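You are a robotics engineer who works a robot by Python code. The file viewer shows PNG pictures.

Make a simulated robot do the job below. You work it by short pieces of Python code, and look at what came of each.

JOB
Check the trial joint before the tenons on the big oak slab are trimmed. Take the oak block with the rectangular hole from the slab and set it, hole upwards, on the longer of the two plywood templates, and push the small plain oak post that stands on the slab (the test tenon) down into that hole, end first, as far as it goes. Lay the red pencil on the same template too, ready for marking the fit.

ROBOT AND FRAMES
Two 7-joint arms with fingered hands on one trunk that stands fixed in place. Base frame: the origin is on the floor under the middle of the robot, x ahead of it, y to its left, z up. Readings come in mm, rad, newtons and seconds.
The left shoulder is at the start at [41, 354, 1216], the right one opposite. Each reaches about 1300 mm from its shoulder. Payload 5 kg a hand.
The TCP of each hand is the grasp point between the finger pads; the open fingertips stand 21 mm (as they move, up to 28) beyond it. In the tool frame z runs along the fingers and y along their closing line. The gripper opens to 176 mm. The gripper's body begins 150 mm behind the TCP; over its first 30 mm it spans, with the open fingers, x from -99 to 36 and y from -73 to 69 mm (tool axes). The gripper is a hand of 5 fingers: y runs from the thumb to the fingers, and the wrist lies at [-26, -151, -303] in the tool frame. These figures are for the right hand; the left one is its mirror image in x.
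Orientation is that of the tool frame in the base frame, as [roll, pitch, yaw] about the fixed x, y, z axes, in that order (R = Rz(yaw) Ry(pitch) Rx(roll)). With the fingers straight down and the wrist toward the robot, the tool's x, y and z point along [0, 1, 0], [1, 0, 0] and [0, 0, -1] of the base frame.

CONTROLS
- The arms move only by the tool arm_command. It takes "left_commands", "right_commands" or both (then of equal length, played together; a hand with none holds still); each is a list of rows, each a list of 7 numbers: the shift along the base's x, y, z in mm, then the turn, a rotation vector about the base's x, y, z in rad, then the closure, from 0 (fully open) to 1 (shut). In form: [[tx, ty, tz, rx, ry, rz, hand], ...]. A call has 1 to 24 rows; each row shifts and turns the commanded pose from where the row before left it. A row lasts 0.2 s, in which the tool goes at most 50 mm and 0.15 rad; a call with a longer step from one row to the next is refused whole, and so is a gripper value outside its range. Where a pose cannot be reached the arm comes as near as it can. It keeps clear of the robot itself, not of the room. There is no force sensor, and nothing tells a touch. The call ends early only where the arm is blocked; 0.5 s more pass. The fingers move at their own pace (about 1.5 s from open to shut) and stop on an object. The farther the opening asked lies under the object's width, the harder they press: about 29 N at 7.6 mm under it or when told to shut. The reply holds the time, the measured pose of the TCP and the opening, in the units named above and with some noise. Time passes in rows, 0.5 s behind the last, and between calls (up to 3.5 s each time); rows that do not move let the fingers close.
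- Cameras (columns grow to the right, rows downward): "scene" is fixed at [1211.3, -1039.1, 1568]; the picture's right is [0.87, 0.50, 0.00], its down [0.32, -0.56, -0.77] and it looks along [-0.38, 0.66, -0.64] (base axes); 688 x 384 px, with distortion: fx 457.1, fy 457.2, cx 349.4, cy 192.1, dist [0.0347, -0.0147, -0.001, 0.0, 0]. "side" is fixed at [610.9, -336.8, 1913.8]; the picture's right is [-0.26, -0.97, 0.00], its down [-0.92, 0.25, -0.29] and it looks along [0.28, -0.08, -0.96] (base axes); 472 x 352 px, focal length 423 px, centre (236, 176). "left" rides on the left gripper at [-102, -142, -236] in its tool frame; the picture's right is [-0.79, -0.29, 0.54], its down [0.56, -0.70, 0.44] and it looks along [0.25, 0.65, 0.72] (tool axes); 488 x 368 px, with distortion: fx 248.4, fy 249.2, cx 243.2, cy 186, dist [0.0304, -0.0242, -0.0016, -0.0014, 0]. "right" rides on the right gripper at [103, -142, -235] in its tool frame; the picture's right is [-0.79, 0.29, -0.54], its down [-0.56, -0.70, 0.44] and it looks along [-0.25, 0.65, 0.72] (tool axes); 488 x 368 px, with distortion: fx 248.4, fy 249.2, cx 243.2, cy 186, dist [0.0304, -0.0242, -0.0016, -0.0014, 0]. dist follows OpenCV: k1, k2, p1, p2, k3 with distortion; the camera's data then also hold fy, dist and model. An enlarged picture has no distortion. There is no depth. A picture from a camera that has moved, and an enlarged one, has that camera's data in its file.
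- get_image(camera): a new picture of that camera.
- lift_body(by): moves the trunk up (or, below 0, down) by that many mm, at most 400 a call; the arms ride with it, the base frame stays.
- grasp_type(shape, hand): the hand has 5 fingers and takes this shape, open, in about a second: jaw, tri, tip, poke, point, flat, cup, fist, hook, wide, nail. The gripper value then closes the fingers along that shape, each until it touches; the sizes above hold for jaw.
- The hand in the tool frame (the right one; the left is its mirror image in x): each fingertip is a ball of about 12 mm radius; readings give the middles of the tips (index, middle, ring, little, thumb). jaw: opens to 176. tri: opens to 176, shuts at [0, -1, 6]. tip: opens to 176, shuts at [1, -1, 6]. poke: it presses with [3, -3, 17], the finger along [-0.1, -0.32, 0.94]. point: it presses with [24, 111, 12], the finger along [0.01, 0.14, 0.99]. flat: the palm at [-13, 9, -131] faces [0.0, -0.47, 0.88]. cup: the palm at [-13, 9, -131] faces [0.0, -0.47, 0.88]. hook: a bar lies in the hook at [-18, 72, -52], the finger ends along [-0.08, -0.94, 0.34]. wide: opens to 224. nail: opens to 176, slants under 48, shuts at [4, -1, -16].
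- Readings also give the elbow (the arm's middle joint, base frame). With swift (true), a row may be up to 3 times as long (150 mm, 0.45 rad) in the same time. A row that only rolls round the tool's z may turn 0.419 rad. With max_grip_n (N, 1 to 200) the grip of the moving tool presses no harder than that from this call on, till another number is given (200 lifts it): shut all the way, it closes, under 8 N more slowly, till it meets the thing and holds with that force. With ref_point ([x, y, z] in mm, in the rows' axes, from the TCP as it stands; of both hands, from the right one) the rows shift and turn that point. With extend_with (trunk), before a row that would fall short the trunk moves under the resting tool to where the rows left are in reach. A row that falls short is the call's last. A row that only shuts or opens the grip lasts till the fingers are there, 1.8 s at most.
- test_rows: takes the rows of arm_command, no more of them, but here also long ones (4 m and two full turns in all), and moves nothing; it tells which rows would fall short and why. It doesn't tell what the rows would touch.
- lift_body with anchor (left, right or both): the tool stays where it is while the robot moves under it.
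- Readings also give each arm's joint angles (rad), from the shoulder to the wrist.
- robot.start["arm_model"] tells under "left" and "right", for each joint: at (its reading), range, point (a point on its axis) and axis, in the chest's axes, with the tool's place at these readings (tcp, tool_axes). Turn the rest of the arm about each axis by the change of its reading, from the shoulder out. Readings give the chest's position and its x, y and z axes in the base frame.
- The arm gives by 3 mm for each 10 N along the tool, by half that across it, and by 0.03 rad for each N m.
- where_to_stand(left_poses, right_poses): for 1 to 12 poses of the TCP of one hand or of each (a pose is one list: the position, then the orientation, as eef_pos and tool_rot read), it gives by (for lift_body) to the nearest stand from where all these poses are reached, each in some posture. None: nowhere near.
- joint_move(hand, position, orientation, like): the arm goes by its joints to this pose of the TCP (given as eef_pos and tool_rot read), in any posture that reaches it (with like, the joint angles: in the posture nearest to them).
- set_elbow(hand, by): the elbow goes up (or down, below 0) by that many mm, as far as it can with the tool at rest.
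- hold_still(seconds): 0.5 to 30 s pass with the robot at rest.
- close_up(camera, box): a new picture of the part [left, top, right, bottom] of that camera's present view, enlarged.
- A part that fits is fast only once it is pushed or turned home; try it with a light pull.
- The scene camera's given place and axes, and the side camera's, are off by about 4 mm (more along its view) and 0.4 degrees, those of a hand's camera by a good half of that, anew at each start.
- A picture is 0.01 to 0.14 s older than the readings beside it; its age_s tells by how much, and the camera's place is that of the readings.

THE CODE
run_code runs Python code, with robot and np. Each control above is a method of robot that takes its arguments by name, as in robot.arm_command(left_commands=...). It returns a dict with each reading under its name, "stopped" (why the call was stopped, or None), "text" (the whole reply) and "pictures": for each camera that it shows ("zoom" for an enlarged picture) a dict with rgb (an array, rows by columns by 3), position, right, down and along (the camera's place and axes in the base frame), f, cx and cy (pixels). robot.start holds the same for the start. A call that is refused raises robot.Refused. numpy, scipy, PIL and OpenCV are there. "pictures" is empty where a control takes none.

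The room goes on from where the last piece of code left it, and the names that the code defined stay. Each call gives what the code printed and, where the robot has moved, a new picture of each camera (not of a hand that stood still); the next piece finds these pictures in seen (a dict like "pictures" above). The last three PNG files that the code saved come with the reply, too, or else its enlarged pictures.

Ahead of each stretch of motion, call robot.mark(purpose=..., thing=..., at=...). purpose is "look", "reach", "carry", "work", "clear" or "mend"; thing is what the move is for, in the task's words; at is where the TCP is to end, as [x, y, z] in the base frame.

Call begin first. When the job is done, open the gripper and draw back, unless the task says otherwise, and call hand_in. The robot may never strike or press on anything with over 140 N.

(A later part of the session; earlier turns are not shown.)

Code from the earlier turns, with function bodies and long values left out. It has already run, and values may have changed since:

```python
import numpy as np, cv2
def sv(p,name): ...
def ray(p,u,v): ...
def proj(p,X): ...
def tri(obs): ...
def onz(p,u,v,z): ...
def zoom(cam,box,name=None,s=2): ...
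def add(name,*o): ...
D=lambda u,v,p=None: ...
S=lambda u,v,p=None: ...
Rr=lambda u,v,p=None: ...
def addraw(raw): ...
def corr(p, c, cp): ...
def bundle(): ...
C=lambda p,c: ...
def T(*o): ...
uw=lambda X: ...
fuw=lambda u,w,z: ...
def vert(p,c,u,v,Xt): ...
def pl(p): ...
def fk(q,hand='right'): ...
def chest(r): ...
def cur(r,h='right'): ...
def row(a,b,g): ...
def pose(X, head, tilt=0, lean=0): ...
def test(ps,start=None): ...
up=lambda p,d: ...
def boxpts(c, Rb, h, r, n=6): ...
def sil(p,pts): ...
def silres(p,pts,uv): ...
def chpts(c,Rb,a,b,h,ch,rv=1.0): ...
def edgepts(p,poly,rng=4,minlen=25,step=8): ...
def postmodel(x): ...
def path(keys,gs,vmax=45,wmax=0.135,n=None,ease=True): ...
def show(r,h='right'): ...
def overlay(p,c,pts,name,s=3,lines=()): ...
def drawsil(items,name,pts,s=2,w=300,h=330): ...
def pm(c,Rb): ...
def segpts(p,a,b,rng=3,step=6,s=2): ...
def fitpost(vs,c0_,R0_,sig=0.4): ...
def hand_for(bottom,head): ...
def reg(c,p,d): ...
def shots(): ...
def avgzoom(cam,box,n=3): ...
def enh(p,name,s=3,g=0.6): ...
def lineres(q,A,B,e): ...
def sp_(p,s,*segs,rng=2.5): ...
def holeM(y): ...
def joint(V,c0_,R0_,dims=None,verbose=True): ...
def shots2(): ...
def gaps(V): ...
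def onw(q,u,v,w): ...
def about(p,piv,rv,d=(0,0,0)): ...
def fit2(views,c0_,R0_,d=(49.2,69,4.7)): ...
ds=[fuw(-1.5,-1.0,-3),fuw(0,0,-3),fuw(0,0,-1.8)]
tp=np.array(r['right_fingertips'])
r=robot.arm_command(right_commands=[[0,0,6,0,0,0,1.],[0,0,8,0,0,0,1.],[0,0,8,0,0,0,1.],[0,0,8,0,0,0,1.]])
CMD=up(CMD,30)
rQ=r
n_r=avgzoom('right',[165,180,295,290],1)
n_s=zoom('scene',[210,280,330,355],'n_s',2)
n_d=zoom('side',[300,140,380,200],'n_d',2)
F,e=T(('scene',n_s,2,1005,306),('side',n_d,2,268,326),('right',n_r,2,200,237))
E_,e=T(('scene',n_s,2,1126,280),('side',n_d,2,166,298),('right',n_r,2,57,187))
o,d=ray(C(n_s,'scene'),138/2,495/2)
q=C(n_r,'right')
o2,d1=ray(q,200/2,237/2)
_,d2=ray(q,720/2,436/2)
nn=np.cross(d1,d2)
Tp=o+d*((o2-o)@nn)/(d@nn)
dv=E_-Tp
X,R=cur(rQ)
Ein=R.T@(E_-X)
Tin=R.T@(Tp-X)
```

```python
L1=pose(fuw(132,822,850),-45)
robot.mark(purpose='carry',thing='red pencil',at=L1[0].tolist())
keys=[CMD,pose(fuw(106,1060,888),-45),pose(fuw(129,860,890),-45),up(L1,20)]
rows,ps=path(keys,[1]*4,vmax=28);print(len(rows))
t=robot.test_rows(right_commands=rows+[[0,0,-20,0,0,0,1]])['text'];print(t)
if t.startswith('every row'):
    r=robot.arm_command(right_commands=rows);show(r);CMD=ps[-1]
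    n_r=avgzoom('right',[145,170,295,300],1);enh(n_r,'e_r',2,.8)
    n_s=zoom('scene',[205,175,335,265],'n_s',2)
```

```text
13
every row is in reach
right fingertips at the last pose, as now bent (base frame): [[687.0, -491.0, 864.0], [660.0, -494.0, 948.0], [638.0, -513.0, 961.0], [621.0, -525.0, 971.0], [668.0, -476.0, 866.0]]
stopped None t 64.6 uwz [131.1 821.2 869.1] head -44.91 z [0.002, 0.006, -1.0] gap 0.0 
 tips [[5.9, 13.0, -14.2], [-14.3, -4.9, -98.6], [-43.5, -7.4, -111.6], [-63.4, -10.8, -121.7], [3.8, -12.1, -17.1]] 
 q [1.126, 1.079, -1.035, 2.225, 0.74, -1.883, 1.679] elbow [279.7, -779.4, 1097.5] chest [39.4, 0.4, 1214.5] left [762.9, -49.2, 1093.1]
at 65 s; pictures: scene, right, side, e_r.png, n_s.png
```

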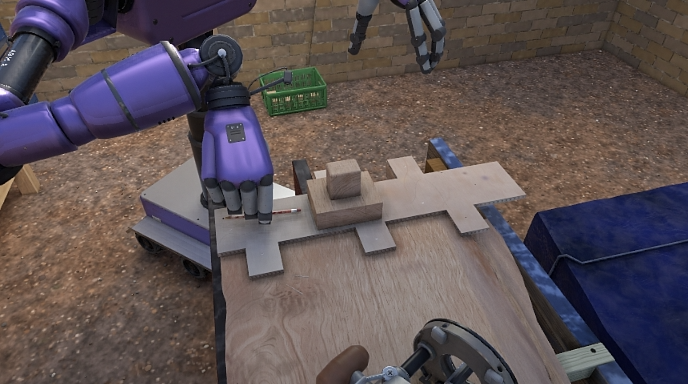

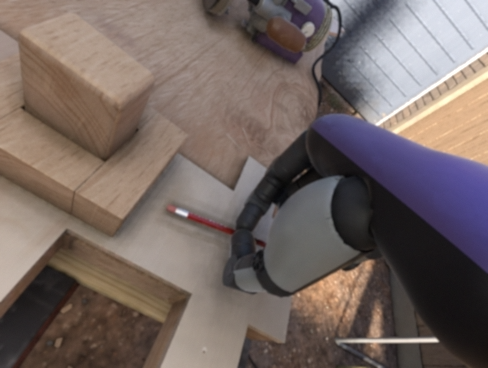

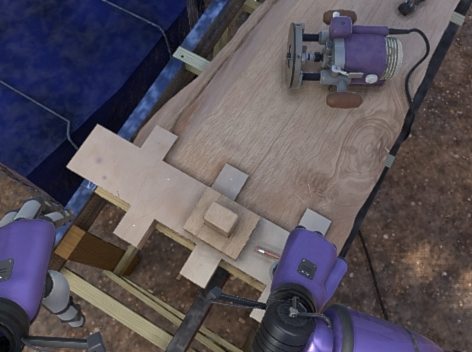

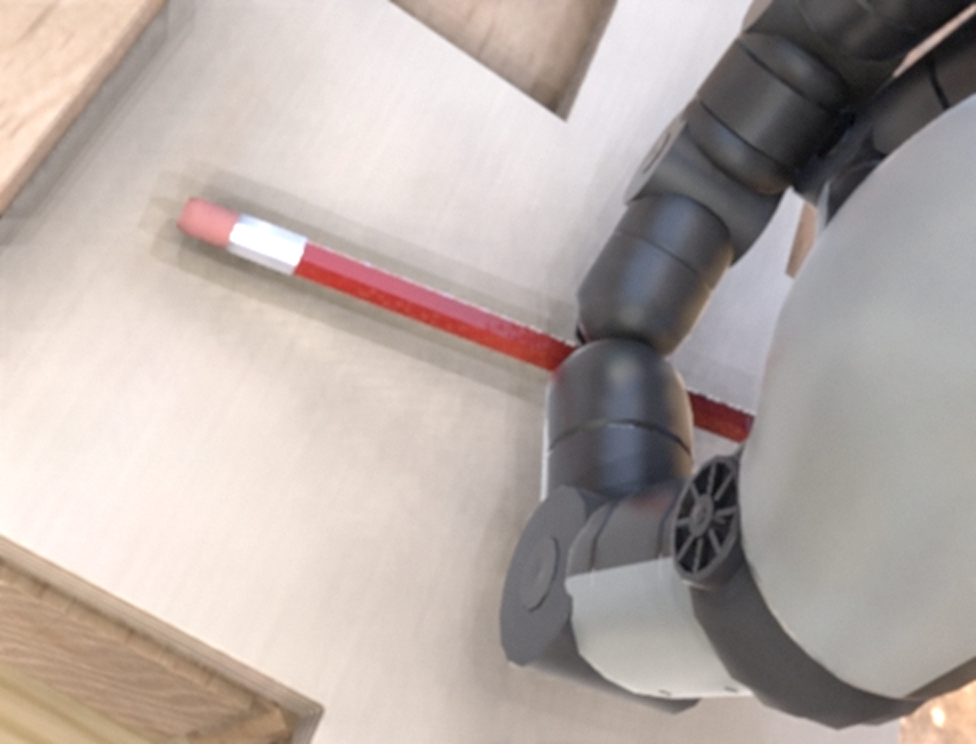

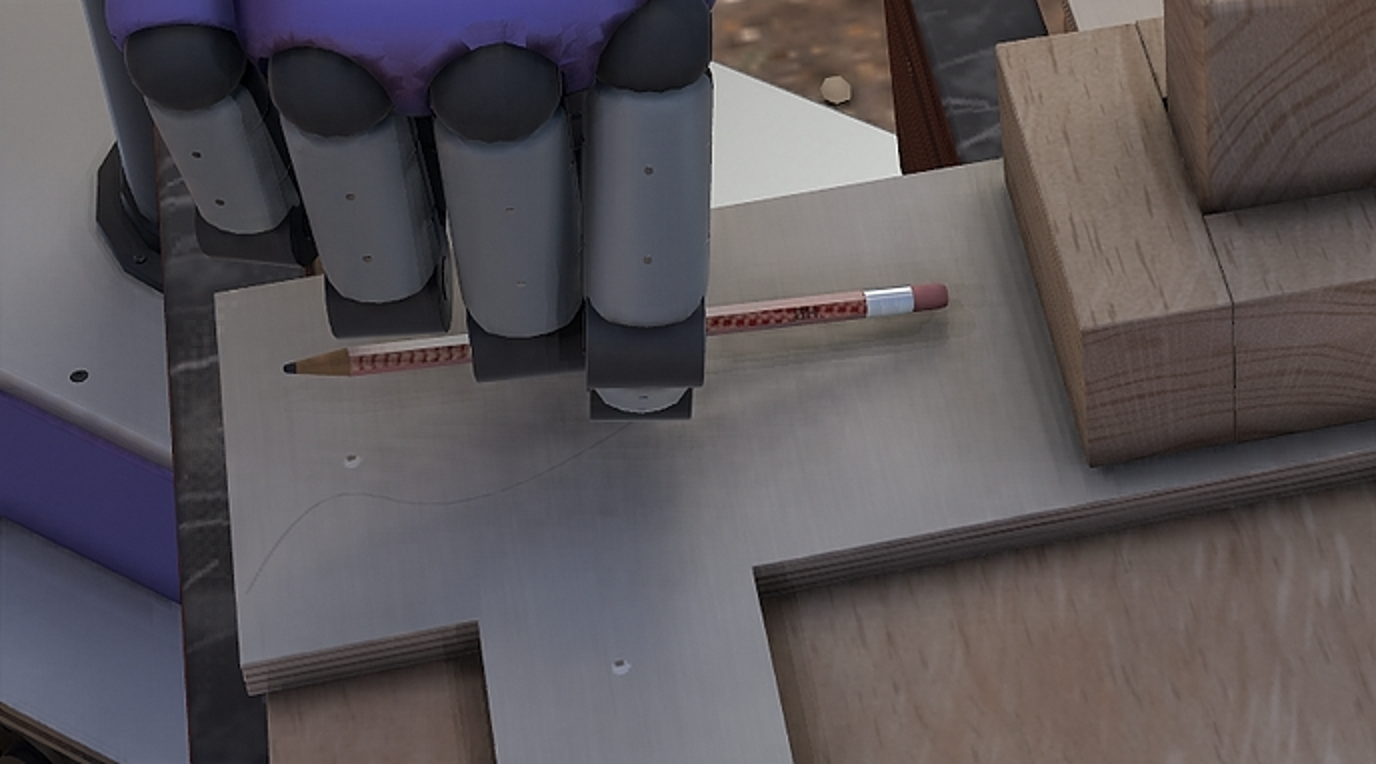

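```python
r=robot.arm_command(right_commands=[[0,0,-5,0,0,0,1.],[0,0,-6,0,0,0,1.],[0,0,-5,0,0,0,1.],[0,0,-2.5,0,0,0,1.]]);show(r);CMD=up(CMD,-18.5)
robot.mark(purpose='clear',thing='red pencil',at=fuw(90,790,1030).tolist())
r=robot.arm_command(right_commands=[[0,0,0,0,0,0,.86],[0,0,0,0,0,0,.86]]);show(r)
n_r=avgzoom('right',[145,170,295,300],1);enh(n_r,'e_r',2,.8)
n_s=zoom('scene',[205,175,335,265],'n_s',2)
```

```text
stopped None t 65.7 uwz [131.2 821.  849.6] head -44.85 z [-0.0, -0.004, -1.0] gap 0.0 
 tips [[5.9, 13.0, -14.2], [-14.3, -4.9, -98.6], [-43.5, -7.4, -111.6], [-63.4, -10.8, -121.7], [3.8, -12.1, -17.1]] 
 q [1.098, 1.075, -1.045, 2.215, 0.719, -1.861, 1.684] elbow [276.4, -778.4, 1090.7] chest [39.4, 0.3, 1214.4] left [763.0, -49.2, 1092.7]
stopped None t 67.4 uwz [131.2 821.  849.9] head -44.85 z [-0.0, -0.002, -1.0] gap 25.9 
 tips [[3.9, 25.4, -14.4], [-14.9, -7.3, -83.6], [-43.0, -13.2, -97.1], [-63.2, -14.2, -109.2], [3.6, -25.8, -17.1]] 
 q [1.098, 1.075, -1.045, 2.215, 0.719, -1.861, 1.684] elbow [276.4, -778.4, 1090.7] chest [39.4, 0.3, 1214.5] left [762.9, -49.2, 1092.8]
at 67 s; pictures: scene, right, side, e_r.png, n_s.png
```

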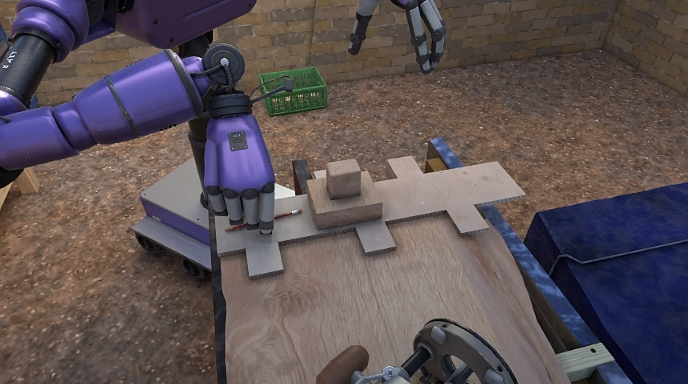

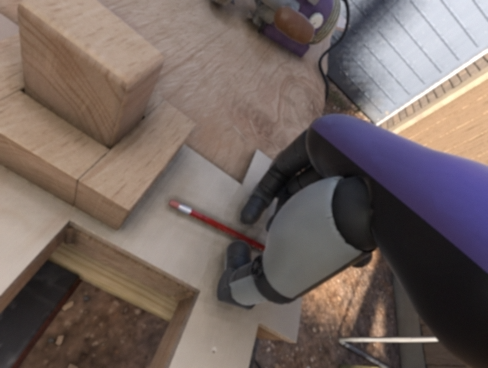

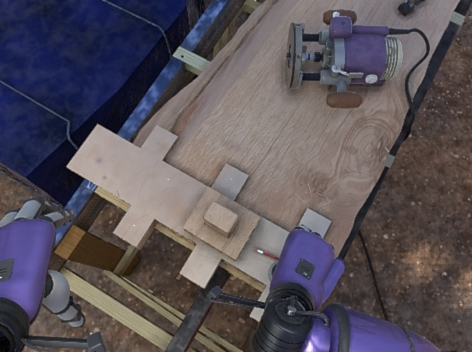

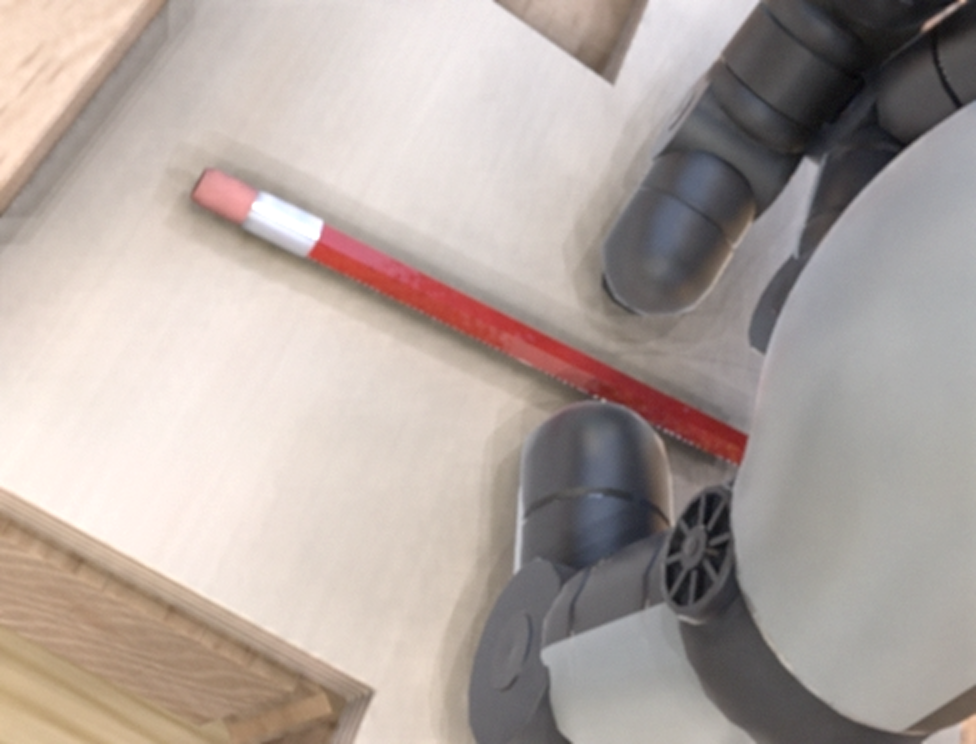

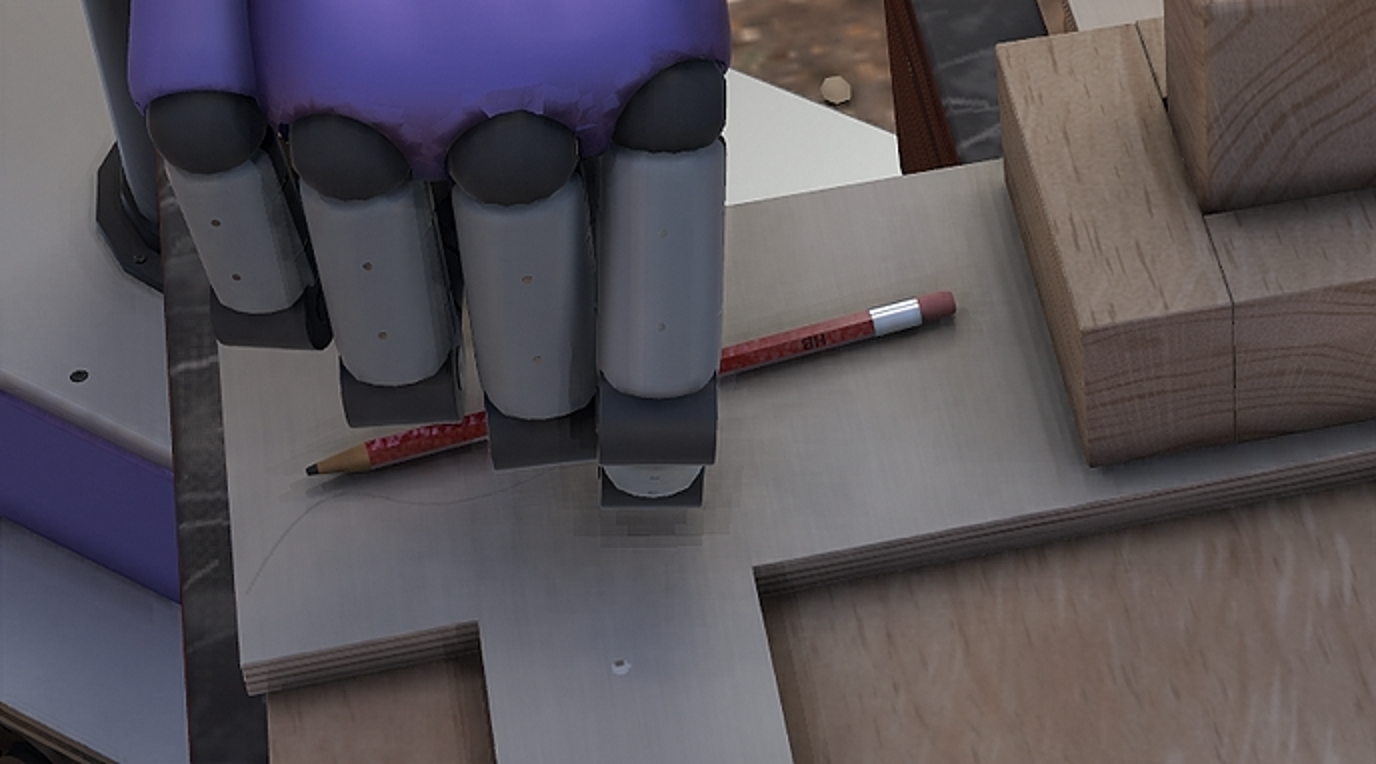

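```python
End=pose(fuw(-20,860,1050),-25)
robot.mark(purpose='clear',thing='red pencil',at=End[0].tolist())
keys=[CMD,up(CMD,40),pose(fuw(100,828,960),-42),End]
rows,ps=path(keys,[.86,.86,.4,0],vmax=45);print(np.array(rows))
t=robot.test_rows(right_commands=rows)['text'];print(t)
if t.startswith('every row'):
    r=robot.arm_command(right_commands=rows);show(r);CMD=ps[-1]
    f_s=zoom('scene',[200,140,420,290],'f_s',2);f_d=zoom('side',[170,170,350,320],'f_d',2)
```

```text
[[  0.    0.   16.3   0.    0.    0.    0.9]
 [ -0.7  -1.   35.1   0.    0.    0.    0.8]
 [-11.2 -16.2  41.    0.    0.    0.    0.5]
 [-13.8 -21.3  33.1   0.    0.    0.    0.3]
 [-15.8 -26.5  29.2   0.    0.    0.1   0.2]
 [-18.6 -32.6  25.1   0.    0.    0.1   0. ]
 [-14.2 -25.5  13.9   0.    0.    0.1   0. ]
 [ -6.2 -11.2   4.9   0.    0.    0.    0. ]]
every row is in reach
right fingertips at the last pose, as now bent (base frame): [[619.0, -629.0, 1063.0], [581.0, -632.0, 1132.0], [564.0, -655.0, 1146.0], [553.0, -673.0, 1158.0], [572.0, -608.0, 1066.0]]
stopped None t 69.5 uwz [ -19.5  860.  1046.8] head -24.51 z [-0.001, -0.006, -1.0] gap 102.5 
 tips [[0.0, 77.4, 6.9], [-14.6, -7.2, -82.3], [-43.0, -13.2, -97.1], [-62.8, -14.5, -107.8], [0.7, -77.3, 6.5]] 
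 q [1.206, 1.571, -0.768, 2.274, 1.215, -1.545, 1.091] elbow [74.3, -854.2, 1227.6] chest [38.8, 0.6, 1216.5] left [762.8, -49.1, 1092.6]
at 72 s; pictures: scene, right, side, f_s.png, f_d.png
```

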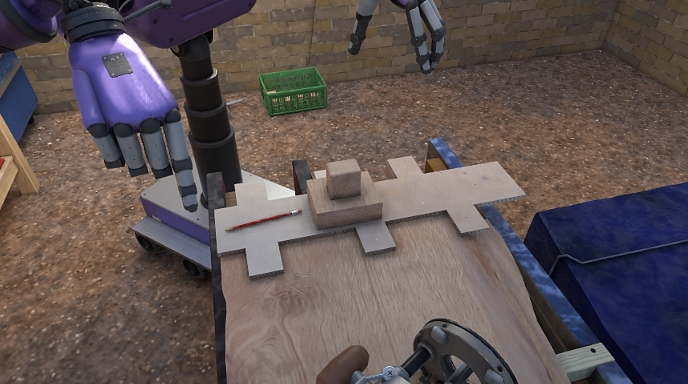

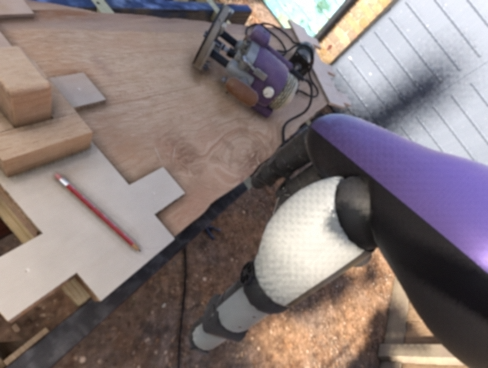

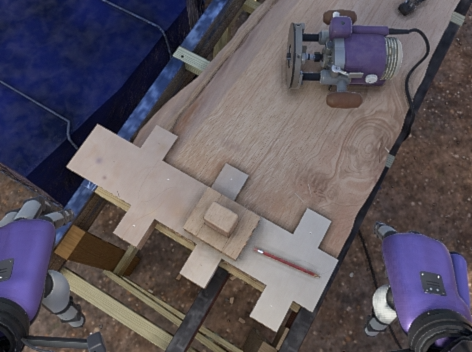

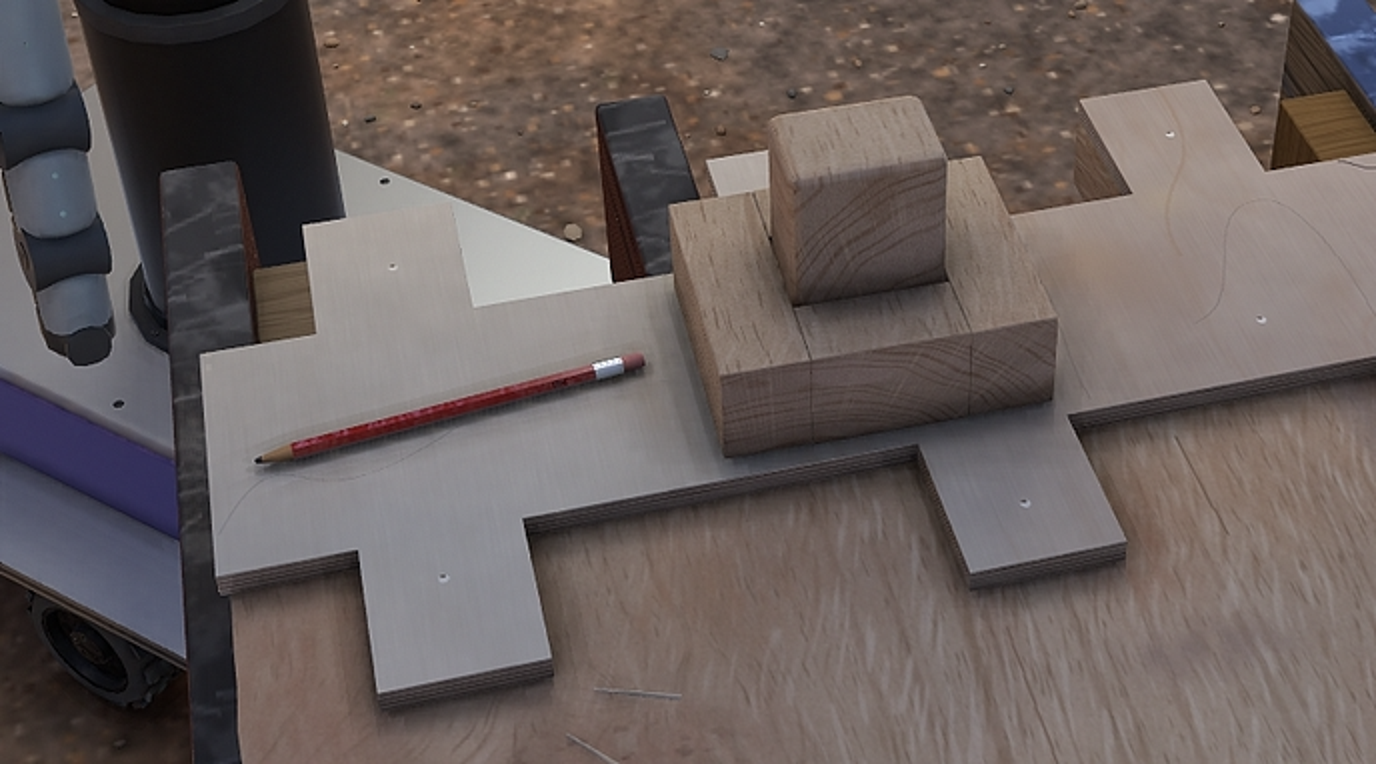

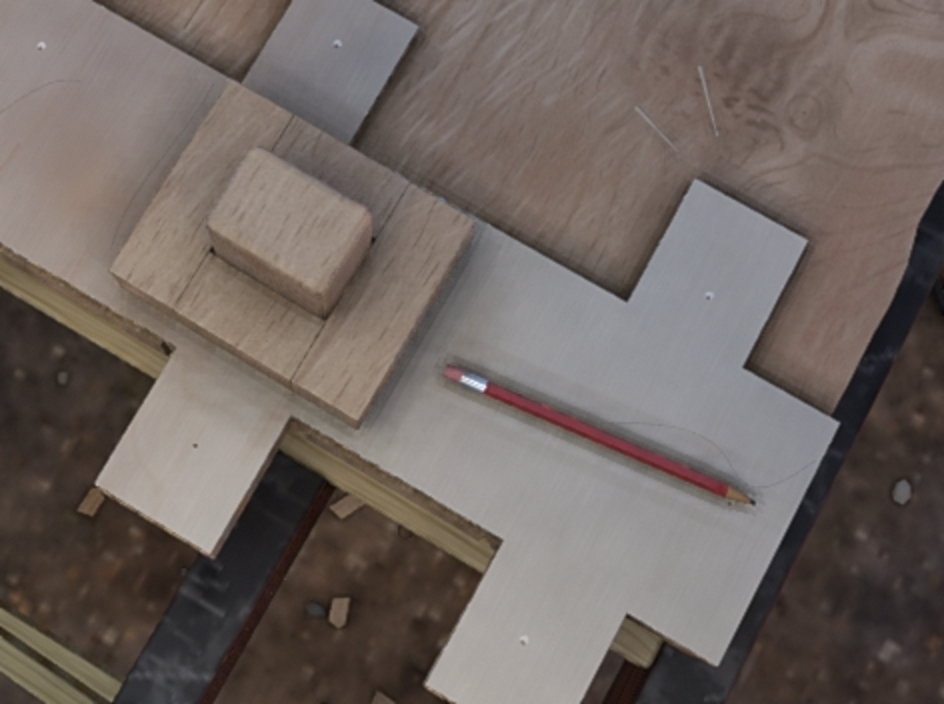

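Request:
hand_in()

```text
Handed in.
```

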